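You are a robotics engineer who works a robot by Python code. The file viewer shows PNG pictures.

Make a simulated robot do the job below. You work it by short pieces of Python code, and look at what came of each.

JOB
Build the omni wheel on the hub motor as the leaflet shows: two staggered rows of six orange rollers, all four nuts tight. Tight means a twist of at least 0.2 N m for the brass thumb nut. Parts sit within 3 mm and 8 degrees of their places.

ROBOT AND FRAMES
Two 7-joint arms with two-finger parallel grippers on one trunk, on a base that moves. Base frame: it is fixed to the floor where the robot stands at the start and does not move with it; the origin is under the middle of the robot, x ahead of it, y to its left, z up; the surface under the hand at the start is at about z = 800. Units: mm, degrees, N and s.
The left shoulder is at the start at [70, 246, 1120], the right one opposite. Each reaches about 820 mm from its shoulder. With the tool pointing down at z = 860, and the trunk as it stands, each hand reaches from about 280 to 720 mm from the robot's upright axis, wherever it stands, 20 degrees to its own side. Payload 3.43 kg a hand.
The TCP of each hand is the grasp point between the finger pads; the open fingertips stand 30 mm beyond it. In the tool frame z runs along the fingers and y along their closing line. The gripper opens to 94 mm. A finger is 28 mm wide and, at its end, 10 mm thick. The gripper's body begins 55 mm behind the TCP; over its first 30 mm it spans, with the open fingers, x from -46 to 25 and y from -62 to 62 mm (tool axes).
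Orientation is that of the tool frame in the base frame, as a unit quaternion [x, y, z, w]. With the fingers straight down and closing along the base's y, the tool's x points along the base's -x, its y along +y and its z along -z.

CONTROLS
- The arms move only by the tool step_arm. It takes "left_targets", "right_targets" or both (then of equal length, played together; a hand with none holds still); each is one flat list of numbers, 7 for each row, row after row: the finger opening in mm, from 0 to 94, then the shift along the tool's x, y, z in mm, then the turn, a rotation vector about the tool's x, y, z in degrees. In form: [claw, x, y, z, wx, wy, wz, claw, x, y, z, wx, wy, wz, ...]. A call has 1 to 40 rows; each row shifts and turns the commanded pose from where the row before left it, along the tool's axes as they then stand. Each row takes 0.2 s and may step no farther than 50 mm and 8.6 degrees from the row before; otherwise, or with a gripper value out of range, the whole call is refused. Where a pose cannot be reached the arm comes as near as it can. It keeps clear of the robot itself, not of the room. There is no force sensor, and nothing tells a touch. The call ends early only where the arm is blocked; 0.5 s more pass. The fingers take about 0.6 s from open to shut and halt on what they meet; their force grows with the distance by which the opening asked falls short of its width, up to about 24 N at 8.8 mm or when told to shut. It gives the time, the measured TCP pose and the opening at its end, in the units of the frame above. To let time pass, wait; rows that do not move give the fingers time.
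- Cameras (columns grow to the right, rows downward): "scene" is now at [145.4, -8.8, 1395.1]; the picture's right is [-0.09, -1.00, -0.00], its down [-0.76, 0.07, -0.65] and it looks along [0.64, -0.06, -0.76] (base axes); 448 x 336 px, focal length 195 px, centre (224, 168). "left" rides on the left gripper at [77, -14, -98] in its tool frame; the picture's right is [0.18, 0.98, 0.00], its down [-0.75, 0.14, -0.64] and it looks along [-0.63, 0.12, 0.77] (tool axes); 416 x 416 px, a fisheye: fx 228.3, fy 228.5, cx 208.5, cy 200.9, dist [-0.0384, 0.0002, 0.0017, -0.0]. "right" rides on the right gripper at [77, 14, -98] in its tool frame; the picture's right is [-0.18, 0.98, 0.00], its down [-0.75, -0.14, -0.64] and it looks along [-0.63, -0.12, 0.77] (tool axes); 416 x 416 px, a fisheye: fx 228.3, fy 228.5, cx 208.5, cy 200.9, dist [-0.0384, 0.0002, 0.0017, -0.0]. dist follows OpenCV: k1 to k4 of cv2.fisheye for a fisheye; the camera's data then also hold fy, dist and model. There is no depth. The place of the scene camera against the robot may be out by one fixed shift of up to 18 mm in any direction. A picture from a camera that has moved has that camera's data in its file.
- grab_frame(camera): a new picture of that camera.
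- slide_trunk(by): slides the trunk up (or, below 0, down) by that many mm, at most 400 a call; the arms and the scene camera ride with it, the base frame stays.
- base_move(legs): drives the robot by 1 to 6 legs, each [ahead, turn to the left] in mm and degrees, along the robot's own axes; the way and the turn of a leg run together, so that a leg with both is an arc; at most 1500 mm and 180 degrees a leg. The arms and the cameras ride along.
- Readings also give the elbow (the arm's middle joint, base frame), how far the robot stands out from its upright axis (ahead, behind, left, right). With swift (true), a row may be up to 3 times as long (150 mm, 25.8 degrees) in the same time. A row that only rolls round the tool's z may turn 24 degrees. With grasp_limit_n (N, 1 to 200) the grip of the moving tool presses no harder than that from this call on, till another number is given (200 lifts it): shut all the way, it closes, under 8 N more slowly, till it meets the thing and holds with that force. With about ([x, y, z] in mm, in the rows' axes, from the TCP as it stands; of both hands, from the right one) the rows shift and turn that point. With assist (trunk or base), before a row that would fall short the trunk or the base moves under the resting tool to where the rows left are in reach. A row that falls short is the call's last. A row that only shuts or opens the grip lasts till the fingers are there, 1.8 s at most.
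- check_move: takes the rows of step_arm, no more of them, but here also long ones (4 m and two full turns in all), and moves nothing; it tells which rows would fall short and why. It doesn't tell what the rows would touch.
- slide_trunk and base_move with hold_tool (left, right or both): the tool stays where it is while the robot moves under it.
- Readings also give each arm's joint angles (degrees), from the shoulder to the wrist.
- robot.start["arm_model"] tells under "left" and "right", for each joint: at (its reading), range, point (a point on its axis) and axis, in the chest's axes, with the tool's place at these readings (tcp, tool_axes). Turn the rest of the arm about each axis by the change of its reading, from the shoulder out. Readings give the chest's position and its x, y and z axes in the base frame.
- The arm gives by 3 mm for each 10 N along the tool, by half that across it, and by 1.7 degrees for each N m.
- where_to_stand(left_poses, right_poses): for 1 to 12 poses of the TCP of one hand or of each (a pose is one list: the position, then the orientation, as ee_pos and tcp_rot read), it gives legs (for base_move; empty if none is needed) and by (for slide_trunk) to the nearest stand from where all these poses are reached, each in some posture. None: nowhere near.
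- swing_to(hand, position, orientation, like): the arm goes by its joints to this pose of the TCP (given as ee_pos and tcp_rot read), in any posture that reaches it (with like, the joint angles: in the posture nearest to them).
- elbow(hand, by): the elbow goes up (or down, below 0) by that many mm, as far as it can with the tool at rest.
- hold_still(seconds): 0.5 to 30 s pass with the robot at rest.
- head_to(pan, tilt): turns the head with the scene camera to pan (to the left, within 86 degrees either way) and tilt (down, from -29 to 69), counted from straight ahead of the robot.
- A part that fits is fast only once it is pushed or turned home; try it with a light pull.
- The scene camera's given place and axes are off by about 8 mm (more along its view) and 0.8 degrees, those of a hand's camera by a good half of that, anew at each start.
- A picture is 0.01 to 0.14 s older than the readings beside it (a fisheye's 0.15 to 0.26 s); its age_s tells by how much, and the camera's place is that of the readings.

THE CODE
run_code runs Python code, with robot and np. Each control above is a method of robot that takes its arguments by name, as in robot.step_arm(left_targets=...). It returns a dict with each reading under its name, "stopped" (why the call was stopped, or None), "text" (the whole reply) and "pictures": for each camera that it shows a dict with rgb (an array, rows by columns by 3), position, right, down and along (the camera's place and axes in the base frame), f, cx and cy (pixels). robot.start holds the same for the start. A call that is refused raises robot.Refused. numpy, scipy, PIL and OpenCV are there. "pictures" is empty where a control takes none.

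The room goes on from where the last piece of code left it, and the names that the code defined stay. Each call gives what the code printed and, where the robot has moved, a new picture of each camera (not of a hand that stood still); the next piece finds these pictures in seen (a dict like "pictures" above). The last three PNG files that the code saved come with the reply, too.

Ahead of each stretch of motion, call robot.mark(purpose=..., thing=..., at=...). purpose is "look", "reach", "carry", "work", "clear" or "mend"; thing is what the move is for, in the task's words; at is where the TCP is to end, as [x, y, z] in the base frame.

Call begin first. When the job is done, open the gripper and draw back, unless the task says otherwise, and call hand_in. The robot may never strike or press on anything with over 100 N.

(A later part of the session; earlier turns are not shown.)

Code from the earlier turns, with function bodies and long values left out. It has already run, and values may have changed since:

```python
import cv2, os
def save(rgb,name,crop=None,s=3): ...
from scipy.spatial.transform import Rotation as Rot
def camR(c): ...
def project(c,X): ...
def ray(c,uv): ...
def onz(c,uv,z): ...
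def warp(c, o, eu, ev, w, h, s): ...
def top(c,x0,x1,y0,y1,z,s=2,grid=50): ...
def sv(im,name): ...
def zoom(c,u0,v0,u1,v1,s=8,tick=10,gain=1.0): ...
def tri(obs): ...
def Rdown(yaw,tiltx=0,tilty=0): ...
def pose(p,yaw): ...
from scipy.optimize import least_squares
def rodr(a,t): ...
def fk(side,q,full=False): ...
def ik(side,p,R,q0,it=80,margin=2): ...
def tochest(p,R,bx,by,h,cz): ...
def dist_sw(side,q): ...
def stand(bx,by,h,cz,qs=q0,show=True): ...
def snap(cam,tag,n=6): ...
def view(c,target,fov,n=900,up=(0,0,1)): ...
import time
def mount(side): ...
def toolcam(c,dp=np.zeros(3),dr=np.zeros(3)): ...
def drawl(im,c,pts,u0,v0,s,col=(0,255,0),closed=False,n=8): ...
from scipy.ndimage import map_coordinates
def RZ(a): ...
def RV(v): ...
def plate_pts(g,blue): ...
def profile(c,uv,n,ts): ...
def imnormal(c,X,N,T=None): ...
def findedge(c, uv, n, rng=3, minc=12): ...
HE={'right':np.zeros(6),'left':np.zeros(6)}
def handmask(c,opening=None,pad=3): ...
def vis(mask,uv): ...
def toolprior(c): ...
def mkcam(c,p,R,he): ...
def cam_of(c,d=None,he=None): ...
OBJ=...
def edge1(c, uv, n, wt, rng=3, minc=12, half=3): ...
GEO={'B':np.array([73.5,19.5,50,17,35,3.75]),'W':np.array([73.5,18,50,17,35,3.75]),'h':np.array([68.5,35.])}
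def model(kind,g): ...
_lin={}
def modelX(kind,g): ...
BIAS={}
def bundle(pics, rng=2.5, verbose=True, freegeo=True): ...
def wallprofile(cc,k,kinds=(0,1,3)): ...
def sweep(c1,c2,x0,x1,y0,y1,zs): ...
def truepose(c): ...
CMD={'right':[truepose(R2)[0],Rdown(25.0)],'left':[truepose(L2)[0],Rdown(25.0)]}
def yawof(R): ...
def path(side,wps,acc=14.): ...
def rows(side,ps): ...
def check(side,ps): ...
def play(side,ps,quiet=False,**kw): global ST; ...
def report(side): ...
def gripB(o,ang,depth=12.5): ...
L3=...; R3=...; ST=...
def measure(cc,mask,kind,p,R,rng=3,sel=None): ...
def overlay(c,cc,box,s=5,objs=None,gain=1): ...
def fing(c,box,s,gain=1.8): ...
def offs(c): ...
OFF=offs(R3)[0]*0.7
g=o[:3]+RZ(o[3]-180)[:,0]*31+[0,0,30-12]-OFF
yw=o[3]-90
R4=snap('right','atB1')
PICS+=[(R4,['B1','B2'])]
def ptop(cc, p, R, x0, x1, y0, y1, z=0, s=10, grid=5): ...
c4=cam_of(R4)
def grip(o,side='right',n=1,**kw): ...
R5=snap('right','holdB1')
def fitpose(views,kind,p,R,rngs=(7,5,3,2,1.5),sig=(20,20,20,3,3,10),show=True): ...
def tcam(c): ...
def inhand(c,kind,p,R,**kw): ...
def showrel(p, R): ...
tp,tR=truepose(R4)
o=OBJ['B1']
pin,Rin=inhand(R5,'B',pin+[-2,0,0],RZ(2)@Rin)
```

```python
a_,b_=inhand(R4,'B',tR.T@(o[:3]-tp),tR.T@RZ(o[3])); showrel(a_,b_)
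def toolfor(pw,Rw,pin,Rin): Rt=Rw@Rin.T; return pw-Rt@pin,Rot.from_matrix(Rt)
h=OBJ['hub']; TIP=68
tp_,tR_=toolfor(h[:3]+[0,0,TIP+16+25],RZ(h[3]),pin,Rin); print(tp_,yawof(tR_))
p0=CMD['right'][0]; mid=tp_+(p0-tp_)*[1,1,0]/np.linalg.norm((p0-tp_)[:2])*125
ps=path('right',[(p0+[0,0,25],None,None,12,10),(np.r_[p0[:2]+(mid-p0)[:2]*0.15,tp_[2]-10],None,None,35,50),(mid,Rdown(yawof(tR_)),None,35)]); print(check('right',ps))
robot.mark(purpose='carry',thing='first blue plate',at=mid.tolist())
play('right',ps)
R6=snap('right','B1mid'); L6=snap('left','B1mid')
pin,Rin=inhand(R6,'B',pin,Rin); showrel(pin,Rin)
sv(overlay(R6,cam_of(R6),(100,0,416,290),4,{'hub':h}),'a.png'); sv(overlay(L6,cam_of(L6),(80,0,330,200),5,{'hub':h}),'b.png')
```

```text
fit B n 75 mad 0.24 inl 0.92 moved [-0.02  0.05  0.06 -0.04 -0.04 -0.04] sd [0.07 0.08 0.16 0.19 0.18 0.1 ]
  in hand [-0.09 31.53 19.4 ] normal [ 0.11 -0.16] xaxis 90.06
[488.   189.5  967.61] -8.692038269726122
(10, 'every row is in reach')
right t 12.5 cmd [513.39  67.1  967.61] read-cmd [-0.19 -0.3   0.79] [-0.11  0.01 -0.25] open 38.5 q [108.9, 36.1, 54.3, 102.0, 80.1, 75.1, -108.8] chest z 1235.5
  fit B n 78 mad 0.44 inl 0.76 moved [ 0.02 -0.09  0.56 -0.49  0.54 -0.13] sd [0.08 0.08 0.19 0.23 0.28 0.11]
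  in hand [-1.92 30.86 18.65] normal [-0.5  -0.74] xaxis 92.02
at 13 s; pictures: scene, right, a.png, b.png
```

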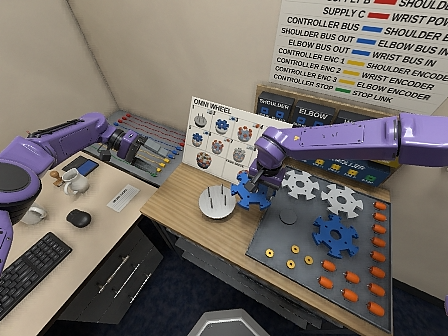

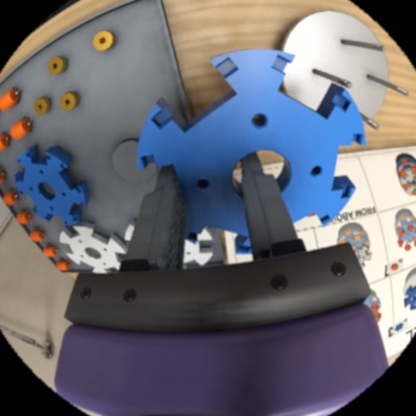

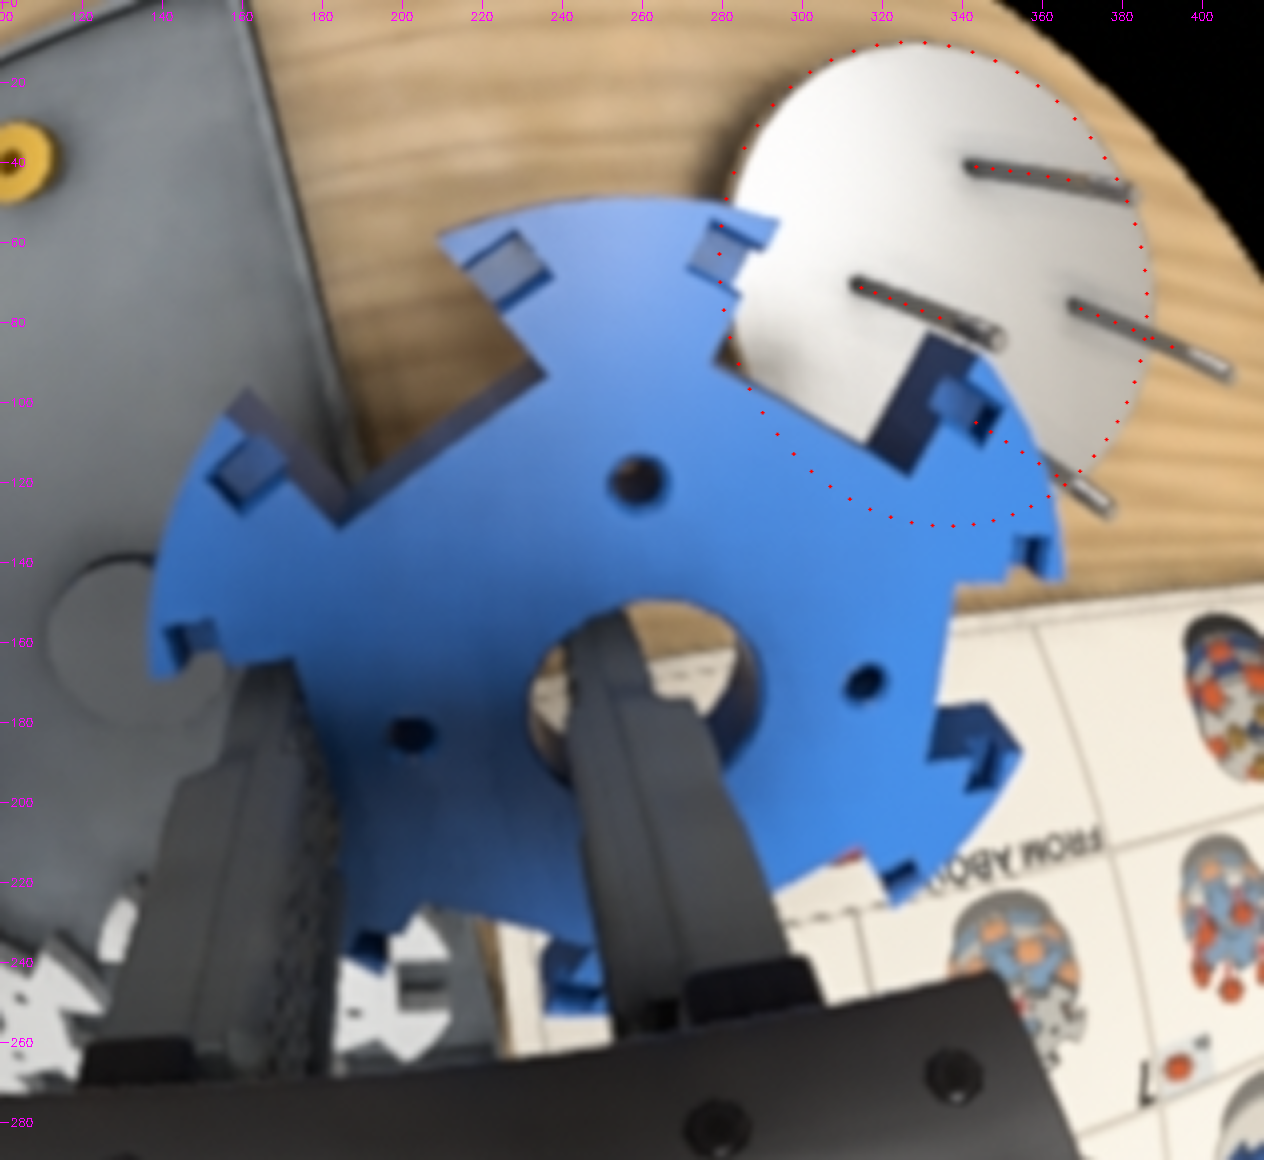

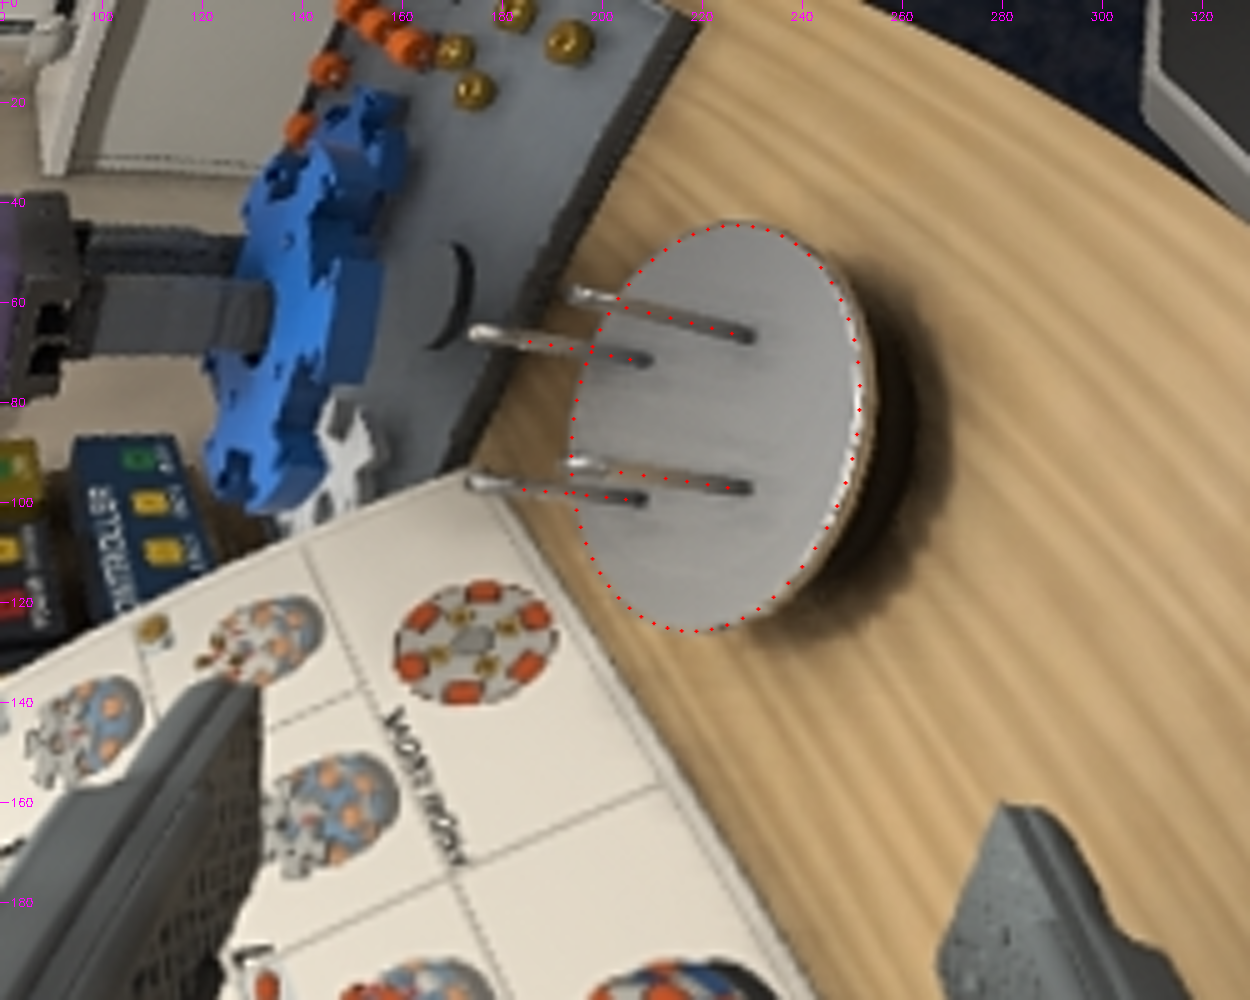

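```python
TH={'B':16.,'W':11.}
def plate_pts(g,blue):
    Ro,w,rb,rc,rs,rh=g; X=[];N=[];K=[]
    for k in range(6):
        Rk=RZ(60*k)
        for a in np.linspace(17,43,11):
            n=RZ(60*k+a)[:,0]; X.append(Ro*n); N.append(n); K.append(0)
        for t in np.linspace(-13.5,13.5,10):
            X.append(Rk@[rb,t,0]); N.append(Rk[:,0]); K.append(1)
        for sg in (1,-1):
            for r in ((53.3,55.2,57.2) if blue else (54,57,60,63,66,69)):
                X.append(Rk@[r,sg*w,0]); N.append(-sg*Rk[:,1]); K.append(2)
    for a in range(0,360,10):
        n=RZ(a)[:,0]; X.append(rc*n); N.append(-n); K.append(3)
    for k in range(4):
        for a in range(0,360,45):
            n=RZ(a)[:,0]; X.append(rs*RZ(90*k)[:,0]+rh*n); N.append(-n); K.append(4)
    return np.array(X),np.array(N),np.array(K)
def model(kind,g):
    if kind in 'BW': return plate_pts(g,kind=='B')
    A=np.radians(np.arange(0,360,3)); N=np.stack([np.cos(A),np.sin(A),0*A],1)
    S_=np.array([RZ(90*j)[:,0]*g[1]+[0,0,z] for j in range(4) for z in np.arange(4,65,4)])
    return np.vstack([N*g[0],S_]),np.vstack([N,np.zeros_like(S_)]),np.r_[np.zeros(len(N),int),np.full(len(S_),9)]
_lin.clear(); _L={}
def lin(cc):
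    k=id(cc['f32'])
    if k not in _L: _L[k]=(cc['f32'],(cc['f32']/255.)**2.2)
    return _L[k][1]
def prof(cc,uv,n,ts):
    pts=uv[:,None,:]+ts[None,:,None]*n[:,None,:]; L_=lin(cc)
    return np.stack([map_coordinates(L_[...,k],[pts[...,1],pts[...,0]],order=1,mode='nearest') for k in range(3)],-1)
def edge2(cc,uv,n,rng,minc=14):
    if len(uv)==0: return np.zeros(0),np.zeros(0,bool)
    ts=np.arange(-rng-3,rng+3.01,0.25); pr=prof(cc,uv,n,ts); pg=pr**(1/2.2)*255
    g=np.linalg.norm(pg[:,6:]-pg[:,:-6],axis=-1); tg=ts[3:-3]
    i=np.argmax(g*np.exp(-0.5*(tg/rng)**2)*(np.abs(tg)<=rng),1); t0=tg[i]
    W=2.25 if cc['cam']=='right' else 1.75; ts=np.arange(-W,W+.01,0.25)
    for it in range(2):
        pr=prof(cc,uv+t0[:,None]*n,n,ts); a=pr[:,:2].mean(1); b=pr[:,-2:].mean(1)
        wv=(a-b)/(a+b+0.02); f=((pr-b[:,None])*wv[:,None]).sum(-1)/np.maximum(((a-b)*wv).sum(-1),1e-6)[:,None]
        t0=t0+np.clip((f.mean(1)-0.5)*len(ts)*0.25,-1,1)
    con=np.linalg.norm(a**(1/2.2)-b**(1/2.2),axis=1)*255
    return t0,(con>minc)&(np.abs(t0)<=rng+.3)&(f.min(1)>-0.2)&(f.max(1)<1.2)&(f[:,3]-f[:,-4]>0.6)
def measure(cc,mask,kind,p,R,rng=3,sel=None):
    X,N,K=modelX(kind,GEO[kind]); Xw=X@R.T+p; Nw=N@R.T
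    idx=np.where(K!=9)[0]; uv,n=imnormal(cc,Xw[idx],Nw[idx],np.cross(R[:,2],Nw[idx]))
    wall=((project(cc,Xw[idx]-R[:,2]*TH.get(kind,6.))-uv)*n).sum(1)
    v=cc['position']-Xw[idx]; dist=np.linalg.norm(v,axis=1)
    ok=vis(mask,uv)&((wall<0.3)|((wall>2.8)&(kind!='h'))|(K[idx]==4))&(v@R[:,2]/dist>0.25)
    ok&=(K[idx]!=4)|(3.75*cc['f']/dist*(v@R[:,2]/dist)>2.6)
    idx,uv,n=idx[ok],uv[ok],n[ok]; off,ok=edge2(cc,uv,n,rng)
    out=[(idx[ok],(uv+off[:,None]*n)[ok],n[ok],np.ones(ok.sum()))]
    if kind=='h':
        idx=np.where(K==9)[0]; uv=project(cc,Xw[idx]); t=project(cc,Xw[idx]+R[:,2])-uv; ln=np.linalg.norm(t,axis=1); t/=ln[:,None]; n=np.stack([-t[:,1],t[:,0]],1)
        rad=3*cc['f']/np.linalg.norm(Xw[idx]-cc['position'],axis=1)
        o1,k1=edge1(cc,uv+n*rad[:,None],n,(-.3,-.3,-.4),rng,8); o2,k2=edge1(cc,uv-n*rad[:,None],-n,(-.3,-.3,-.4),rng,8)
        ok=k1&k2&vis(mask,uv)&(np.abs(o1+o2)<1.8)&(ln*8>rad*0.8)
        out.append((idx[ok],(uv+((o1-o2)/2)[:,None]*n)[ok],n[ok],np.zeros(ok.sum())))
    return [np.concatenate([o[i] for o in out]) for i in range(4)]
def outline(kind):
    Ro,w,rb,rc,rs,rh=GEO[kind]; a0=np.degrees(np.arcsin(w/Ro)); pts=[]
    for k in range(6):
        Rk=RZ(60*k); xo=np.sqrt(Ro**2-w**2)
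        pts+=[Rk@[r,-w,0] for r in np.linspace(xo,rb,4)]+[Rk@[rb,t,0] for t in np.linspace(-w,w,5)[1:-1]]+[Rk@[r,w,0] for r in np.linspace(rb,xo,4)]+[RZ(60*k+a)[:,0]*Ro for a in np.linspace(a0,60-a0,7)[1:-1]]
    return np.array(pts)
def platemask(cc,kind,p,R,pad=4):
    m=np.zeros((416,416),np.uint8)
    for z in np.linspace(0,TH[kind],6): cv2.fillPoly(m,[np.round(project(cc,(outline(kind)-[0,0,z])@R.T+p)).astype(np.int32)],1)
    return cv2.dilate(m,np.ones((2*pad+1,2*pad+1),np.uint8))
R6['xmask']=platemask(tcam(R6),'B',pin,Rin)
PICS+=[(R6,['hub','B2'])]; BIAS.clear()
t=time.time(); bundle(PICS,2,False); bundle(PICS,1.5); print(time.time()-t)
for c in (R4,R5,R6):
    a_,b_=inhand(c,'B',pin+([2,0,0] if c is R4 else 0),RZ(-2 if c is R4 else 0)@Rin,rngs=(4,2,1.5)); showrel(a_,b_)
```

```text
('he', 'right') [-0.55 -1.17  4.28 -0.36  0.4   0.18] +- [1.14 0.91 1.04 0.06 0.06 0.09]
('he', 'left') [-3.89  3.4  -0.42 -0.03  0.02  0.17] +- [1.27 1.   1.07 0.08 0.07 0.1 ]
('o', 'B1') [539.1  -45.95 830.99  98.74] +- [1.17 0.88 1.01 0.11]
('o', 'B2') [ 516.2  -204.41  830.73  149.66] +- [1.2  0.92 1.04 0.11]
('o', 'W1') [693.88 -68.67 826.04 132.72] +- [1.25 0.98 1.05 0.14]
('o', 'W2') [ 671.54 -227.28  825.87    3.7 ] +- [1.29 1.01 1.08 0.14]
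('o', 'hub') [495.07 220.63 841.59  79.23] +- [1.19 0.89 0.91 0.16]
('g', 'B') [74.46 17.28 49.93 18.52 35.97  4.13] +- [0.12 0.06 0.09 0.08 0.09 0.08]
('g', 'W') [74.4  17.19 49.9  18.32 35.97  3.75] +- [0.14 0.13 0.16 0.16 0.09 3.  ]
('g', 'h') [70.19 35.97] +- [0.3  0.09]
('b', ('left', 'B')) [-0.] +- [0.03]
('b', ('left', 'W')) [0.02] +- [0.05]
('b', ('left', 'h')) [0.1] +- [0.15]
('b', ('right', 'B')) [0.03] +- [0.04]
('b', ('right', 'W')) [0.05] +- [0.05]
('b', ('right', 'h')) [0.09] +- [0.13]
('d', 0) [ 0.02 -0.27 -0.08 -0.03 -0.01 -0.06] +- [0.41 0.44 0.45 0.05 0.06 0.05]
('d', 1) [ 0.1   0.07 -0.32 -0.02  0.02 -0.02] +- [0.45 0.48 0.48 0.05 0.06 0.05]
('d', 2) [-0.25  0.    0.46  0.02 -0.   -0.05] +- [0.48 0.5  0.48 0.06 0.06 0.05]
('d', 3) [0.1  0.14 0.03 0.   0.03 0.03] +- [0.42 0.43 0.43 0.06 0.06 0.05]
('d', 4) [-0.15  0.07 -0.07  0.02  0.02  0.03] +- [0.43 0.45 0.42 0.06 0.06 0.05]
('d', 5) [-0.07  0.17  0.13  0.01  0.01 -0.08] +- [0.47 0.5  0.51 0.06 0.07 0.05]
('d', 6) [-0.12  0.87 -0.21  0.1  -0.03 -0.11] +- [0.33 0.33 0.34 0.05 0.06 0.04]
('d', 7) [ 0.28 -0.13  0.13 -0.02 -0.03  0.05] +- [0.43 0.57 0.56 0.07 0.07 0.06]
('d', 8) [-0.2  -0.36  0.03  0.01  0.07 -0.04] +- [0.34 0.34 0.37 0.06 0.07 0.05]
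('d', 9) [ 0.29 -0.56 -0.09 -0.06  0.    0.26] +- [0.43 0.47 0.35 0.06 0.07 0.05]
[(0, 'B1', 30, 0.15), (0, 'B2', 165, 0.14), (0, 'W1', 97, 0.12), (0, 'W2', 169, 0.15), (0, 'hub', 127, 0.1), (1, 'B1', 49, 0.14), (1, 'B2', 119, 0.12), (1, 'W1', 102, 0.11), (1, 'W2', 126, 0.13), (1, 'hub', 136, 0.12), (2, 'B1', 122, 0.16), (2, 'B2', 128, 0.14), (2, 'W1', 110, 0.13), (2, 'W2', 33, 0.16), (2, 'hub', 15, 0.16), (3, 'B1', 142, 0.14), (3, 'B2', 105, 0.16), (3, 'W1', 71, 0.12), (3, 'W2', 190, 0.09), (3, 'hub', 149, 0.12), (4, 'B1', 119, 0.13), (4, 'B2', 153, 0.14), (4, 'W1', 86, 0.08), (4, 'W2', 128, 0.09), (4, 'hub', 142, 0.12), (5, 'B1', 76, 0.13), (5, 'W1', 111, 0.13), (5, 'hub', 140, 0.17), (6, 'B1', 160, 0.21), (6, 'B2', 207, 0.16), (6, 'W1', 99, 0.18), (6, 'W2', 98, 0.13), (7, 'hub', 119, 0.23), (7, 'B1', 167, 0.21), (8, 'B1', 139, 0.18), (8, 'B2', 144, 0.27), (9, 'hub', 97, 0.22), (9, 'B2', 179, 0.18)]
28.074307441711426
  fit B n 141 mad 0.19 inl 0.90 moved [-0.71  0.59  0.82  0.68 -0.67 -0.  ] sd [0.06 0.05 0.09 0.11 0.13 0.07]
  in hand [-0.63 31.45 19.48] normal [ 0.14 -0.04] xaxis 90.01
  fit B n 128 mad 0.19 inl 0.91 moved [-0.55  0.07 -0.46  0.73 -0.56  0.13] sd [0.06 0.06 0.11 0.13 0.12 0.07]
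  in hand [-2.47 30.93 18.19] normal [ 0.06 -0.01] xaxis 92.15
  fit B n 130 mad 0.19 inl 0.89 moved [-0.48  0.06 -0.38  0.58 -0.52 -0.03] sd [0.06 0.06 0.11 0.13 0.13 0.07]
  in hand [-2.41 30.92 18.27] normal [ 0.02 -0.16] xaxis 91.99
at 13 s; pictures: none, as the robot has not moved
```

```python
pin,Rin=a_,b_; print(offs(R6))
OFF=np.array([0,-0.5,0.8])
h=OBJ['hub']
tp_,tR_=toolfor(h[:3]+[0,0,TIP+16+6],RZ(h[3]),pin,Rin); tp_=tp_-OFF; print(tp_,yawof(tR_))
ps=path('right',[(tp_+[0,-5,14],Rdown(yawof(tR_)),None,30,14),(tp_,None,None,8)]); print(check('right',ps))
robot.mark(purpose='carry',thing='first blue plate',at=tp_.tolist())
play('right',ps)
R7=snap('right','B1over'); L7=snap('left','B1over')
pin,Rin=inhand(R7,'B',pin,Rin,rngs=(3,1.5)); showrel(pin,Rin)
cam_of(R7); tp,tR=truepose(R7); held=(tp+tR@pin,tR@Rin)
sv(overlay(R7,cam_of(R7),(100,0,416,290),4,{'hub':h,'B':held}),'a.png'); sv(overlay(L7,cam_of(L7),(100,10,280,160),7,{'hub':h,'B':held}),'b.png')
```

```text
(array([ 0.15, -0.87,  0.25]), array([-0.05,  0.  ,  0.07]))
[487.99 191.   949.15] -8.780915428938224
(8, 'every row is in reach')
right t 14.6 cmd [487.99 191.   949.15] read-cmd [1.01 0.3  1.05] [-0.11  0.01 -0.17] open 38.5 q [100.4, 13.8, 60.2, 82.2, 83.4, 76.6, -105.4] chest z 1235.5
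  fit B n 127 mad 0.20 inl 0.87 moved [ 0.01  0.03 -0.06  0.05  0.04 -0.03] sd [0.07 0.06 0.11 0.13 0.13 0.08]
  in hand [-2.39 30.95 18.21] normal [-0.02 -0.1 ] xaxis 91.96
at 15 s; pictures: scene, right, a.png, b.png
```

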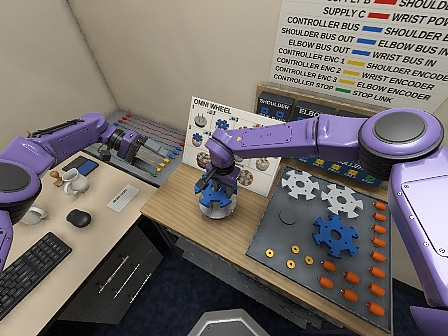

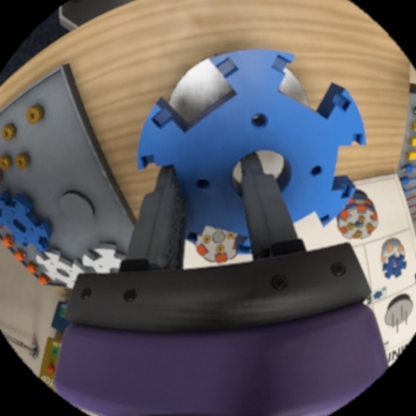

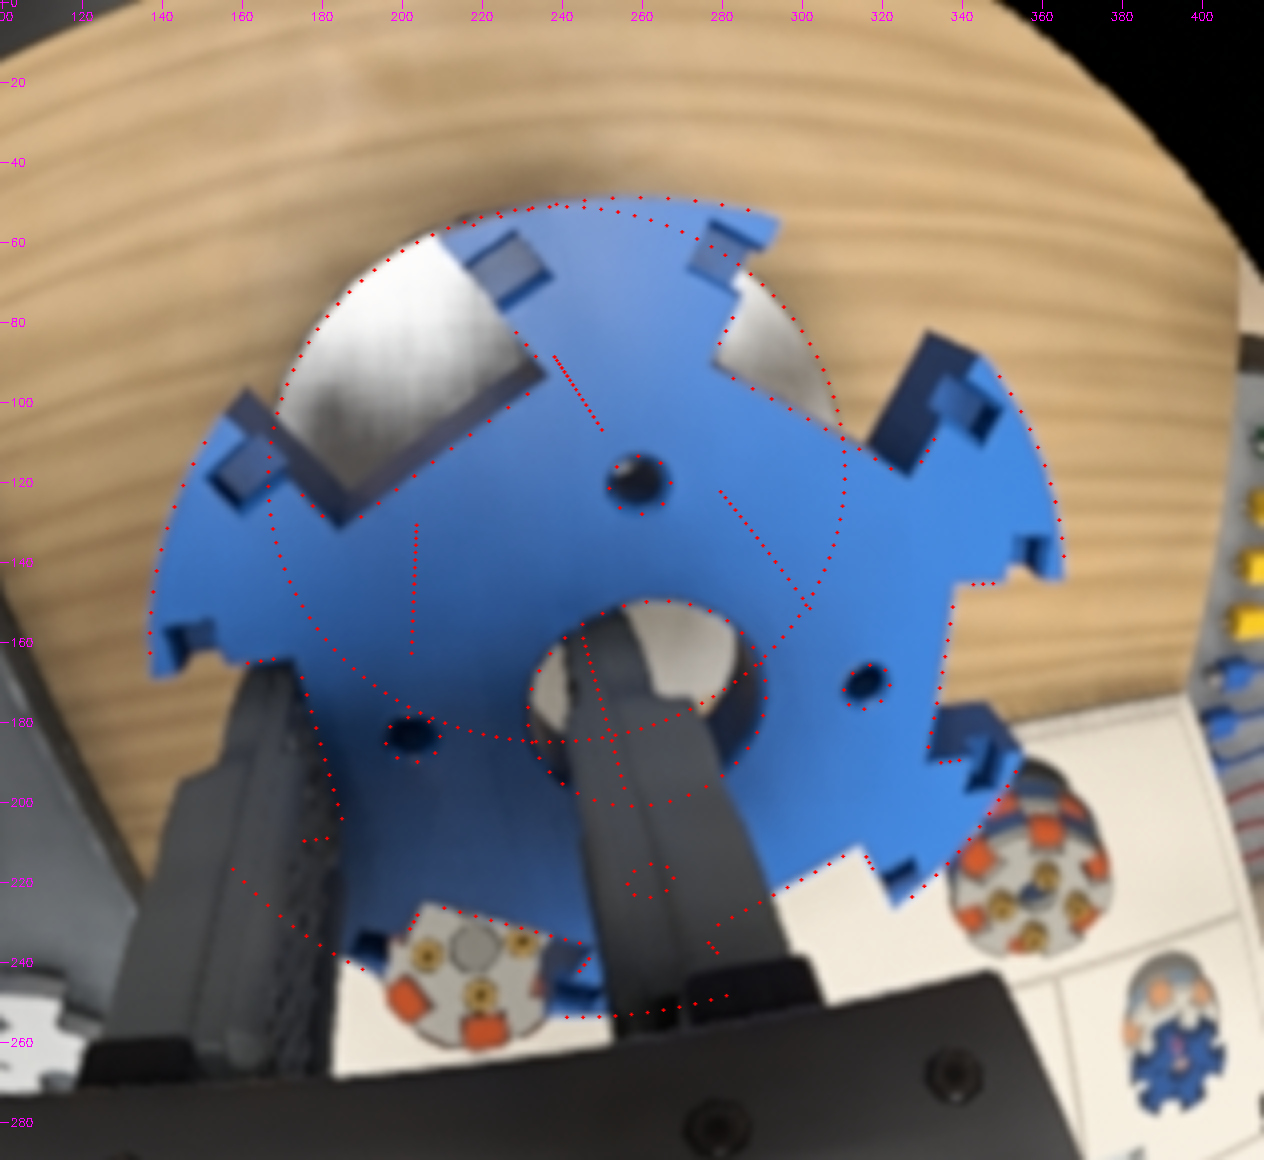

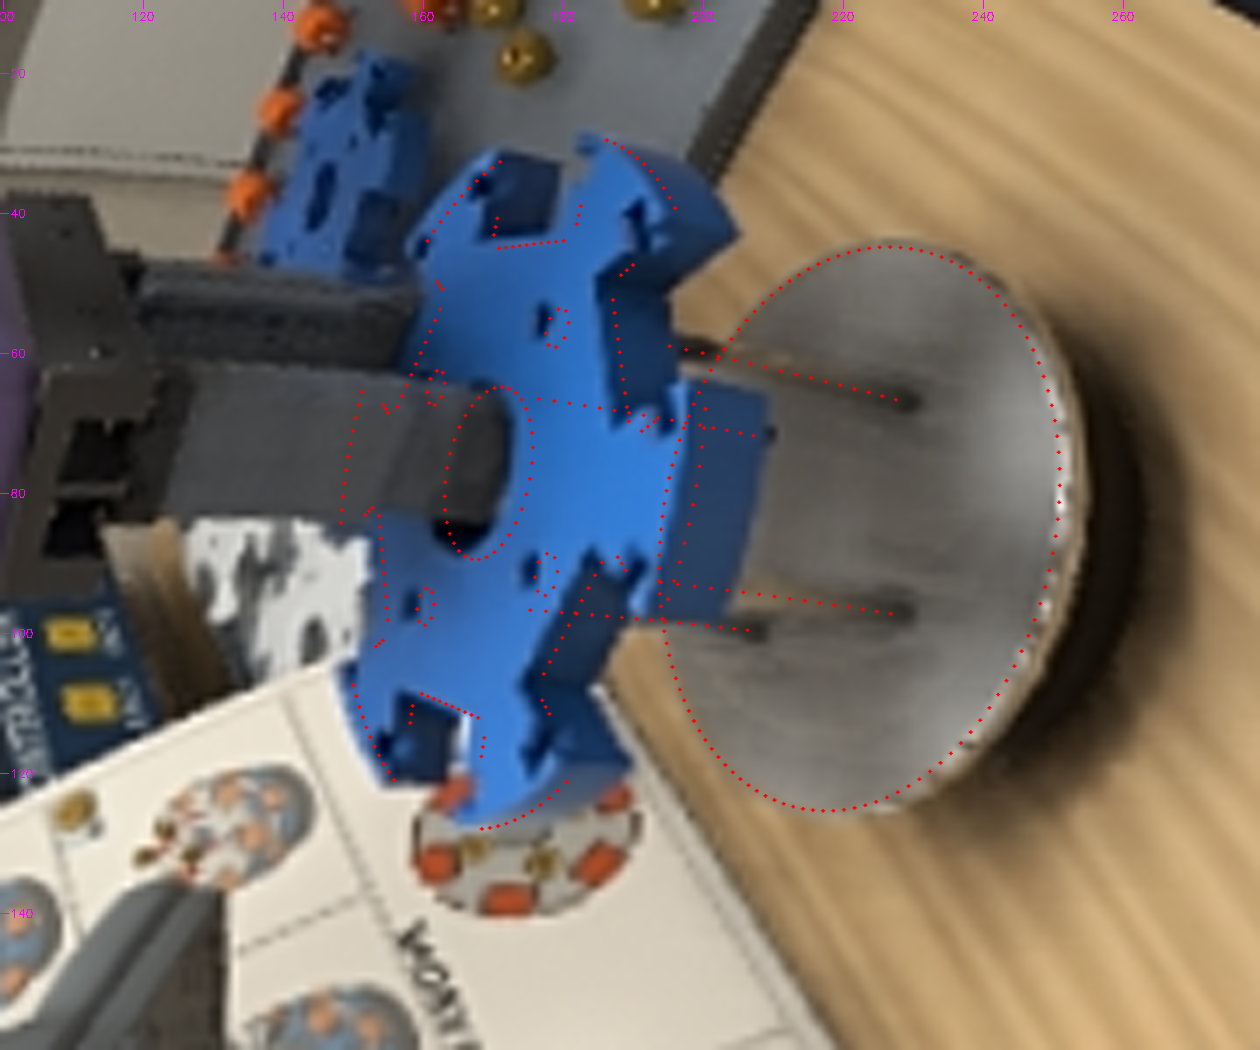

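```python
def oR(o): return RZ(o[3]) if len(o)==4 else RV([o[4],o[5],0])@RZ(o[3])
def o6(p,R):
    n=R[:,2]; t=np.degrees([-n[1],n[0]]); M=RV([t[0],t[1],0]).T@R
    return np.r_[p,np.degrees(np.arctan2(M[1,0],M[0,0])),t]
def othermask(cc,tp,tR,o,pad=2):
    m=np.zeros((416,416),np.uint8); o=o/2
    def hull(pts): cv2.fillConvexPoly(m,cv2.convexHull(np.round(project(cc,np.array(pts,float)@tR.T+tp)).astype(np.int32)),1)
    for sg in (1,-1):
        hull([[x,sg*y,z] for x in (-14,14) for y in (o,o+11) for z in (22,8)]); hull([[x,sg*y,z] for x in (-15,15) for y in (o,o+19) for z in (9,-55)])
    hull([[x,y,z] for x in (-46,30) for y in (-65,65) for z in (-52,-130)])
    return cv2.dilate(m,np.ones((2*pad+1,2*pad+1),np.uint8))
HEPRI={'right':(np.zeros(6),np.array([2.7,2.7,2.7,.3,.3,.3])),'left':(np.zeros(6),np.array([2.7,2.7,2.7,.3,.3,.3]))}
DSIG=np.array([.6,.6,.6,.1,.1,.13])
def bundle(pics,rng=1.5,verbose=True,fixed=(),iters=6,show=None):
    obs=[]
    for i,(c,names) in enumerate(pics):
        cc=cam_of(c); mk=handmask(c); c.setdefault('d',np.zeros(6))
        for k in names:
            m_=mk|c.get('masks',{}).get(k,c.get('xmask',0))
            o=OBJ[k]; m=measure(cc,m_,k[0],o[:3],oR(o),rng)
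            if len(m[0])>8: obs.append((i,k,m))
    V={}
    for i,k,m in obs:
        c=pics[i][0]; V['d',i]=c['d'].copy(); V['he',c['cam']]=HE[c['cam']].copy(); V['o',k]=OBJ[k].copy(); V['g',k[0]]=GEO[k[0]].copy()
    sl={}; n=0
    for key in V:
        if key[0] in fixed or key in fixed: continue
        sl[key]=slice(n,n+len(V[key])); n+=len(V[key])
    def e_of(i,k,m):
        c=pics[i][0]; o=V['o',k]; X=modelX(k[0],V['g',k[0]])[0][m[0]]
        return ((project(cam_of(c,V['d',i],V['he',c['cam']]),X@oR(o).T+o[:3])-m[1])*m[2]).sum(1)
    sc=max(0.3,rng/5)
    for it in range(iters):
        H=np.zeros((n,n)); b=np.zeros(n); stats=[]
        for i,k,m in obs:
            e=e_of(i,k,m); keys=[q for q in (('d',i),('he',pics[i][0]['cam']),('o',k),('g',k[0])) if q in sl]; J=[]; ix=[]
            for q in keys:
                for j in range(len(V[q])):
                    V[q][j]+=1e-3; J.append((e_of(i,k,m)-e)/1e-3); V[q][j]-=1e-3; ix.append(sl[q].start+j)
            J=np.array(J).T; w=1/(1+e**2/(2*sc**2))/0.7**2
            H[np.ix_(ix,ix)]+=J.T@(J*w[:,None]); b[ix]+=J.T@(w*e); stats.append((pics[i][0]['cam'][0]+pics[i][0]['tag'],k,len(e),round(float(np.median(np.abs(e))*1.48),2)))
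        for q,s in sl.items():
            if q[0]=='d': mu,sg=0,pics[q[1]][0].get('dsig',DSIG)
            elif q[0]=='he': mu,sg=HEPRI[q[1]]
            elif q[0]=='g': mu,sg=GEO0[q[1]]
            else: mu,sg=OBJ[q[1]],np.full(len(V[q]),20.)
            H[s,s]+=np.diag(1/sg**2); b[s]+=(V[q]-mu)/sg**2
        dx=-np.linalg.solve(H,b)
        for q,s in sl.items(): V[q]+=dx[s]
    Cv=np.linalg.inv(H); sd=np.sqrt(np.diag(Cv))
    for q,s in sl.items():
        if q[0]=='he': HE[q[1]]=V[q]
        if q[0]=='o': OBJ[q[1]]=V[q]
        if q[0]=='g': GEO[q[1]]=V[q]
        if q[0]=='d': pics[q[1]][0]['d']=V[q]
        if verbose and (show is None or q[0] in show): print(q if q[0]!='d' else pics[q[1]][0]['cam']+' '+pics[q[1]][0]['tag'],V[q],'+-',sd[s])
    if verbose: print(stats[-8:])
    return sl,Cv
GEO0={'B':(np.array([74.5,17.25,50,18.5,36,4.1]),np.array([.3,.3,.3,.3,.05,.3])),'W':(np.array([74.5,17.25,50,18.5,36,4.1]),np.array([.3,.3,.3,.3,.05,.3])),'h':(np.array([70,36.]),np.array([.5,.05]))}
BIAS.clear()
def addheld(name,cR,cL,pin,Rin,statR=('hub',),statL=('hub',)):
    cam_of(cR); cl=cam_of(cL); tp,tR=truepose(cR); OBJ[name]=o6(tp+tR@pin,tR@Rin); o=OBJ[name]
    cR['xmask']=platemask(tcam(cR),name[0],pin,Rin,3); cR['masks']={name:0}
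    om=othermask(cl,tp,tR,cR['open']); cL['xmask']=platemask(cl,name[0],o[:3],oR(o),4)|om; cL['masks']={name:om}
    return [(cR,[name]+list(statR)),(cL,[name]+list(statL))]
PICS=PICS[:-1]+addheld('Bmid',R6,L6,pin,Rin,('hub','B2'))+addheld('Bov',R7,L7,pin,Rin,('hub','B2'))
t=time.time(); bundle(PICS,4,False); bundle(PICS,2.5,False); sl,Cv=bundle(PICS,1.5); print(time.time()-t)
def rel(name,ref='hub',sl=None,Cv=None):
    d=OBJ[name][:4]-OBJ[ref][:4]; d[3]=(d[3]+45)%90-45; s=''
    if sl is not None and ('o',ref) in sl:
        a=np.arange(4)+sl['o',name].start; b=np.arange(4)+sl['o',ref].start; s=np.sqrt(np.diag(Cv[np.ix_(a,a)]+Cv[np.ix_(b,b)]-2*Cv[np.ix_(a,b)]))
    print(name,'-',ref,d,'tilt',OBJ[name][4:],'sd',s); return d
rel('Bov','hub',sl,Cv); print(offs(R7))
h=OBJ['hub']; o=OBJ['Bov']; sv(overlay(L7,cam_of(L7),(100,10,280,160),7,{'hub':h,'B':(o[:3],oR(o))}),'b.png')
```

```text
right start [ 0.04 -0.19 -0.16 -0.08 -0.02 -0.06] +- [0.42 0.45 0.47 0.06 0.07 0.06]
('he', 'right') [-0.81 -0.78  3.27 -0.34  0.42  0.15] +- [1.1  0.74 0.78 0.06 0.06 0.09]
('o', 'B1') [539.39 -45.51 831.49  98.77] +- [1.09 0.67 0.77 0.11]
('g', 'B') [74.58 17.27 50.01 18.43 36.02  4.1 ] +- [0.09 0.04 0.06 0.06 0.04 0.06]
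('o', 'B2') [ 516.52 -204.15  831.38  149.7 ] +- [1.13 0.71 0.81 0.11]
('o', 'W1') [694.28 -68.23 826.58 132.73] +- [1.12 0.73 0.84 0.15]
('g', 'W') [74.49 17.15 50.02 18.3  36.    4.1 ] +- [0.12 0.09 0.11 0.12 0.05 0.3 ]
('o', 'W2') [ 671.98 -226.96  826.55    3.74] +- [1.18 0.77 0.89 0.15]
('o', 'hub') [495.26 221.3  841.54  79.25] +- [1.09 0.67 0.68 0.17]
('g', 'h') [70.48 35.99] +- [0.11 0.04]
right up [ 0.18  0.13 -0.37 -0.04  0.02 -0.02] +- [0.47 0.49 0.49 0.06 0.07 0.06]
right turned [-0.12  0.02  0.33  0.03  0.   -0.06] +- [0.48 0.52 0.49 0.07 0.07 0.07]
left start [-0.04 -0.03  0.15  0.02  0.04  0.02] +- [0.4  0.44 0.42 0.06 0.07 0.07]
('he', 'left') [-4.42  4.56 -0.87  0.06  0.04  0.14] +- [1.16 0.78 0.8  0.08 0.08 0.09]
left up [-0.18  0.06  0.07  0.03  0.04  0.02] +- [0.43 0.46 0.42 0.07 0.07 0.07]
left turned [-0.06  0.24  0.08  0.03  0.02 -0.1 ] +- [0.46 0.5  0.52 0.07 0.08 0.08]
right overB1 [-0.04  0.86 -0.42  0.1  -0.02 -0.12] +- [0.31 0.33 0.33 0.06 0.07 0.06]
left parked [ 0.16 -0.08  0.15 -0.06 -0.04  0.06] +- [0.43 0.52 0.5  0.07 0.09 0.08]
right atB1 [-0.15 -0.38 -0.25  0.    0.07 -0.05] +- [0.32 0.33 0.34 0.07 0.08 0.07]
right B1mid [ 0.22 -0.51 -0.56 -0.08  0.01  0.28] +- [0.34 0.41 0.31 0.06 0.08 0.06]
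('o', 'Bmid') [520.84  96.87 949.87  79.44   0.02  -0.07] +- [1.08 0.74 0.73 0.13 0.16 0.15]
left B1mid [ 0.2  -0.17  0.54 -0.08 -0.02  0.05] +- [0.45 0.52 0.49 0.08 0.08 0.09]
right B1over [-0.26 -0.05  1.27  0.11 -0.    0.01] +- [0.41 0.43 0.39 0.06 0.09 0.07]
('o', 'Bov') [495.62 221.55 933.65  79.17   0.06  -0.02] +- [1.1  0.7  0.72 0.13 0.16 0.15]
left B1over [ 0.06  0.08 -0.83  0.06  0.01  0.03] +- [0.45 0.51 0.49 0.08 0.09 0.11]
[('rB1mid', 'B2', 180, 0.17), ('lB1mid', 'Bmid', 121, 0.19), ('lB1mid', 'hub', 107, 0.26), ('rB1over', 'Bov', 124, 0.22), ('rB1over', 'hub', 22, 0.41), ('rB1over', 'B2', 136, 0.27), ('lB1over', 'Bov', 124, 0.17), ('lB1over', 'hub', 51, 0.49)]
12.438525676727295
Bov - hub [ 0.36  0.25 92.11 -0.08] tilt [ 0.06 -0.02] sd [0.26 0.31 0.38 0.18]
(array([ 0.15, -0.05,  1.73]), array([ 0.07,  0.  , -0.11]))
at 15 s; pictures: b.png
```

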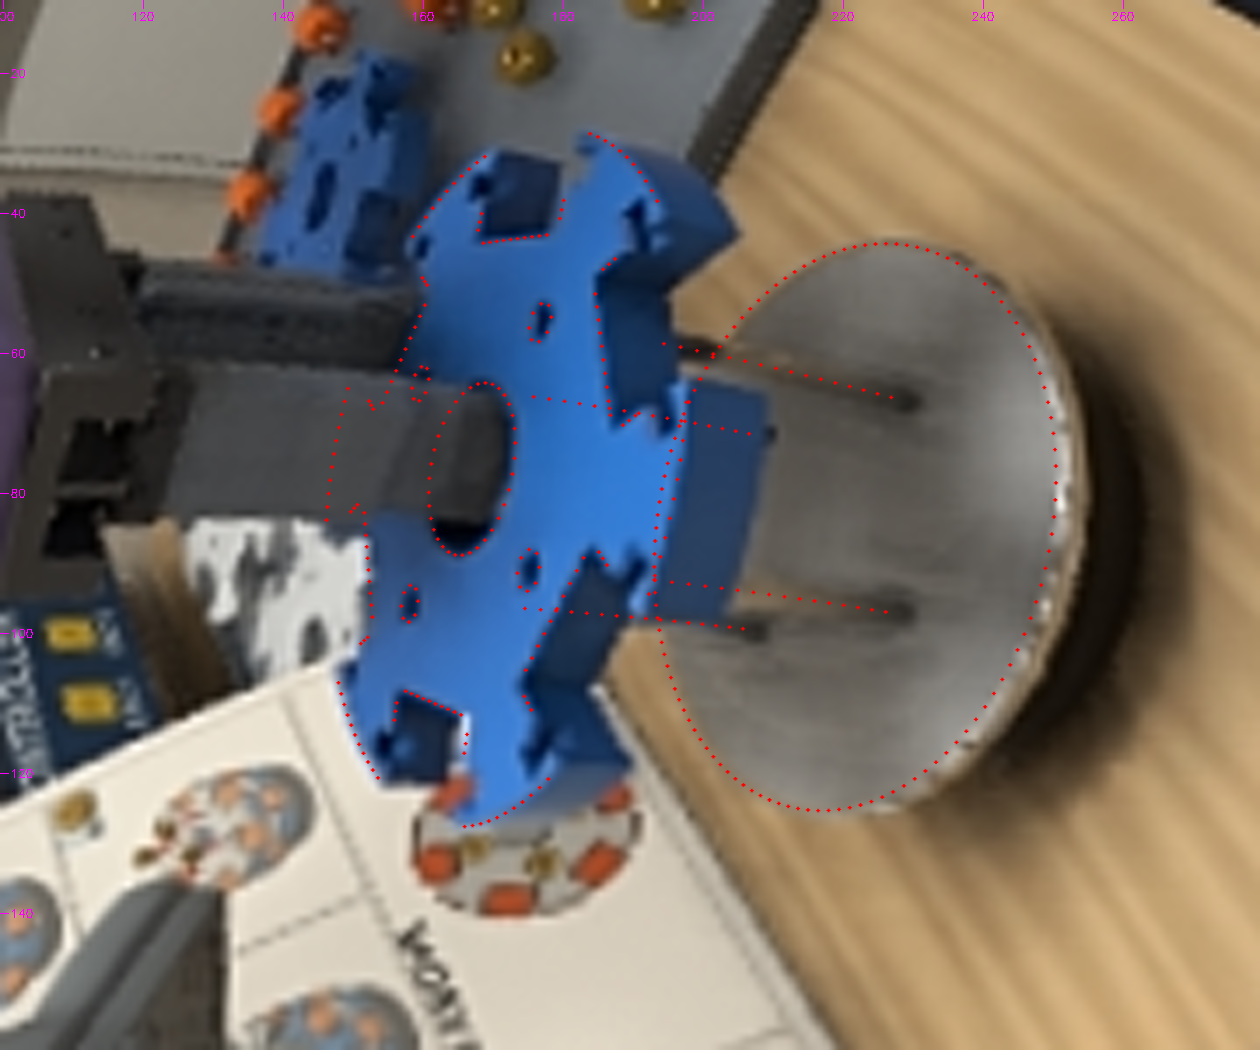

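```python
pin,Rin=inhand(R7,'B',pin,Rin,rngs=(2,1.5)); showrel(pin,Rin)
p=CMD['right'][0]+[-0.3,-0.25,0]
robot.mark(purpose='carry',thing='first blue plate',at=(p-[0,0,76]).tolist())
play('right',path('right',[(p-[0,0,4],None,None,4),(p-[0,0,13],None,None,3)]))
R8=snap('right','B1in'); L8=snap('left','B1in')
a_,b_=inhand(R8,'B',pin,Rin,rngs=(3,1.5)); showrel(a_,b_)
def leftheight(cL,kind,o,ref=None):
    cl=cam_of(cL,ref); tp,tR=CMD['right'][0],CMD['right'][1].as_matrix()
    a,b=fitpose([(cl,handmask(cL)|othermask(cl,tp,tR,ST['right_opening']))],kind,o[:3],oR(o),rngs=(5,3,1.5),sig=(1,1,10,2,2,1)); return o6(a,b)
o=OBJ['Bov'].copy(); o[2]-=13; o=leftheight(L8,'B',o); print(o)
sv(overlay(L8,cam_of(L8),(100,10,280,160),7,{'B':(o[:3],oR(o))}),'b.png')
```

```text
fit B n 125 mad 0.19 inl 0.87 moved [-0.3   0.42 -0.83  0.03  0.02 -0.04] sd [0.07 0.06 0.11 0.13 0.13 0.08]
  in hand [-2.69 31.37 17.39] normal [-0.04 -0.08] xaxis 91.92
right t 15.9 cmd [487.69 190.75 936.15] read-cmd [ 0.31 -1.05  0.65] [-0.24 -0.1  -0.17] open 38.5 q [99.0, 13.2, 59.7, 81.4, 82.9, 75.6, -105.0] chest z 1235.4
  fit B n 125 mad 0.18 inl 0.88 moved [ 0.02 -0.04 -0.05  0.06  0.01  0.04] sd [0.06 0.06 0.11 0.13 0.13 0.07]
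  in hand [-2.67 31.33 17.34] normal [-0.05 -0.02] xaxis 91.96
  fit B n 127 mad 0.20 inl 0.92 moved [ 0.34 -0.16  0.34 -0.07 -0.17 -0.04] sd [0.23 0.57 0.34 0.19 0.16 0.26]
[495.96 221.39 920.99  79.13  -0.01  -0.19]
at 16 s; pictures: scene, right, b.png
```

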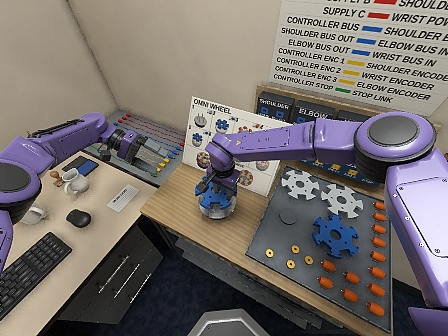

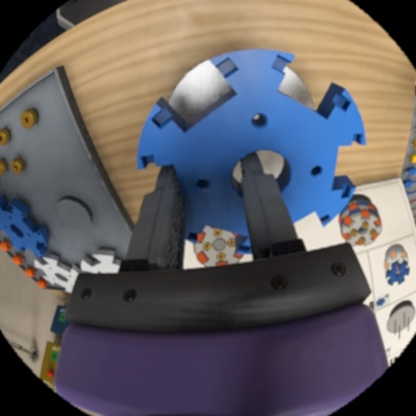

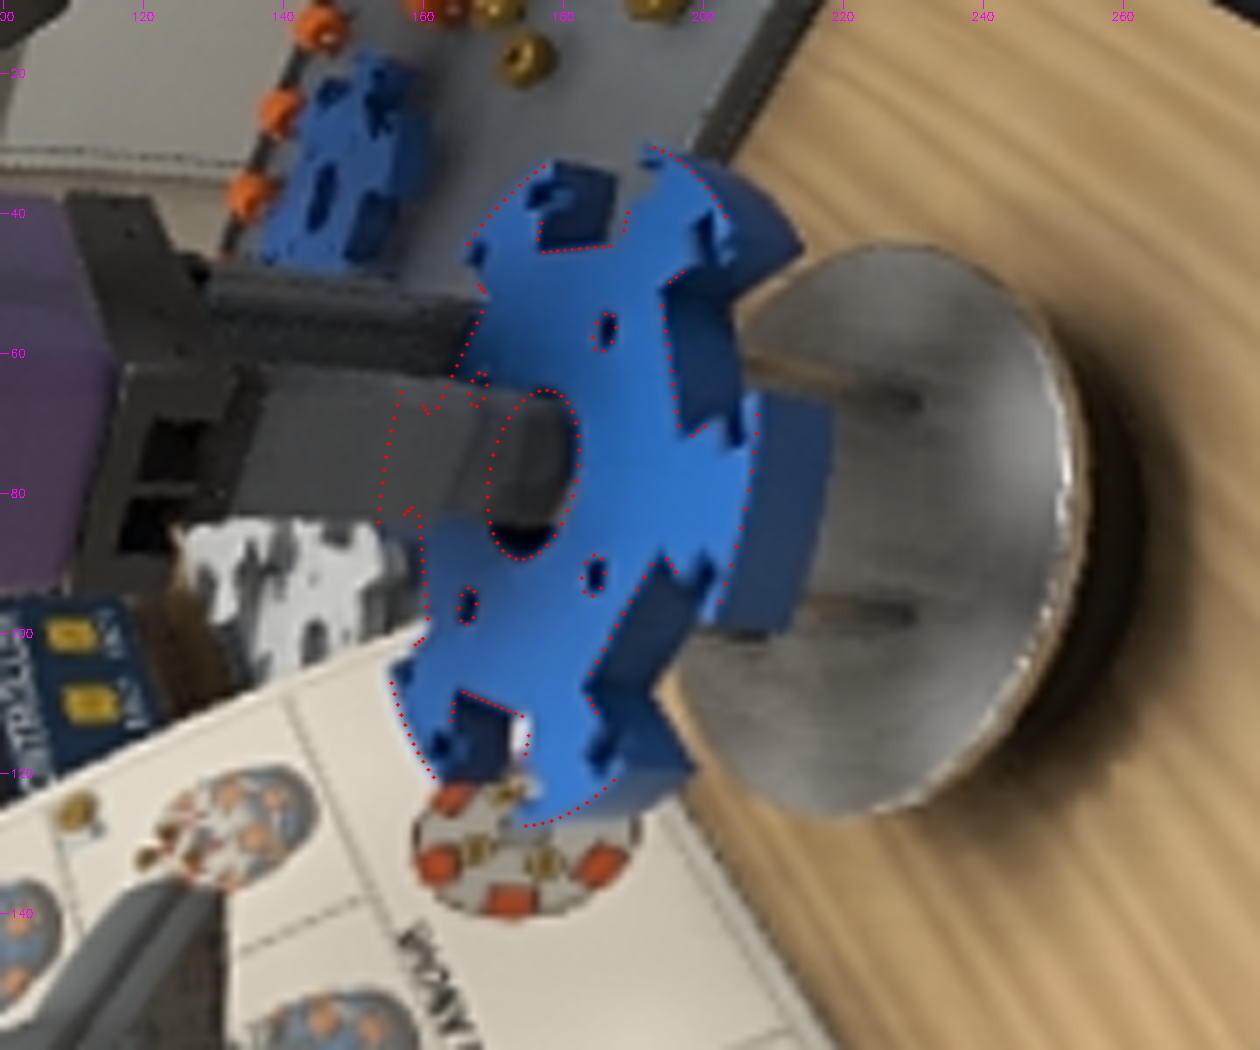

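```python
def thick(cc,kind,o,mask,zr=(6,22)):
    X,N,K=modelX(kind,GEO[kind]); R=oR(o); Xw=X@R.T+o[:3]; Nw=N@R.T
    d=cc['position']-Xw; d[:,2]=0; d/=np.linalg.norm(d,axis=1,keepdims=True)
    ok=((d*Nw).sum(1)>0.6)&(K==0)&vis(mask,project(cc,Xw)); zs=np.arange(zr[0],zr[1],0.25); out=[]
    for x in Xw[ok]:
        uv=project(cc,x-np.outer(zs,R[:,2])); pr=np.stack([map_coordinates(lin(cc)[...,j],[uv[:,1],uv[:,0]],order=1) for j in range(3)],-1)
        g=np.linalg.norm(pr[6:]-pr[:-6],axis=1); w=np.maximum(g-0.5*g.max(),0); out.append((w*zs[3:-3]).sum()/w.sum())
    return np.round(out,1)
print(thick(cam_of(L8),'B',o,handmask(L8),(9,22)))
p=CMD['right'][0].copy()
play('right',path('right',[(p-[0,0,54],None,None,9),(p-[0,0,63],None,None,3)]))
R9=snap('right','B1down'); L9=snap('left','B1down')
a_,b_=inhand(R9,'B',pin,Rin,rngs=(3,1.5)); showrel(a_,b_)
o2=o.copy(); o2[2]-=63; o2=leftheight(L9,'B',o2); print(o2)
sv(overlay(L9,cam_of(L9),(130,10,310,160),7,{'B':(o2[:3],oR(o2))}),'b.png')
```

```text
[16.5 16.7 16.9 16.7 16.8 16.2 16.6 16.1 17.  16.7 16.5]
right t 18.2 cmd [487.69 190.75 873.15] read-cmd [ 0.21 -0.95  3.85] [ 0.1  -0.24 -0.17] open 38.5 q [91.7, 10.7, 57.9, 76.0, 80.8, 70.2, -103.5] chest z 1236.9
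  fit B n 120 mad 0.20 inl 0.81 moved [ 0.03 -0.09 -0.14  0.02  0.01 -0.1 ] sd [0.07 0.07 0.11 0.14 0.13 0.08]
  in hand [-2.66 31.28 17.25] normal [-0.05 -0.06] xaxis 91.82
  fit B n 127 mad 0.18 inl 0.94 moved [-0.78 -0.03  1.24 -0.02 -0.06  0.  ] sd [0.26 0.6  0.48 0.24 0.2  0.24]
[495.18 221.36 859.23  79.14  -0.03  -0.25]
at 18 s; pictures: scene, right, b.png
```

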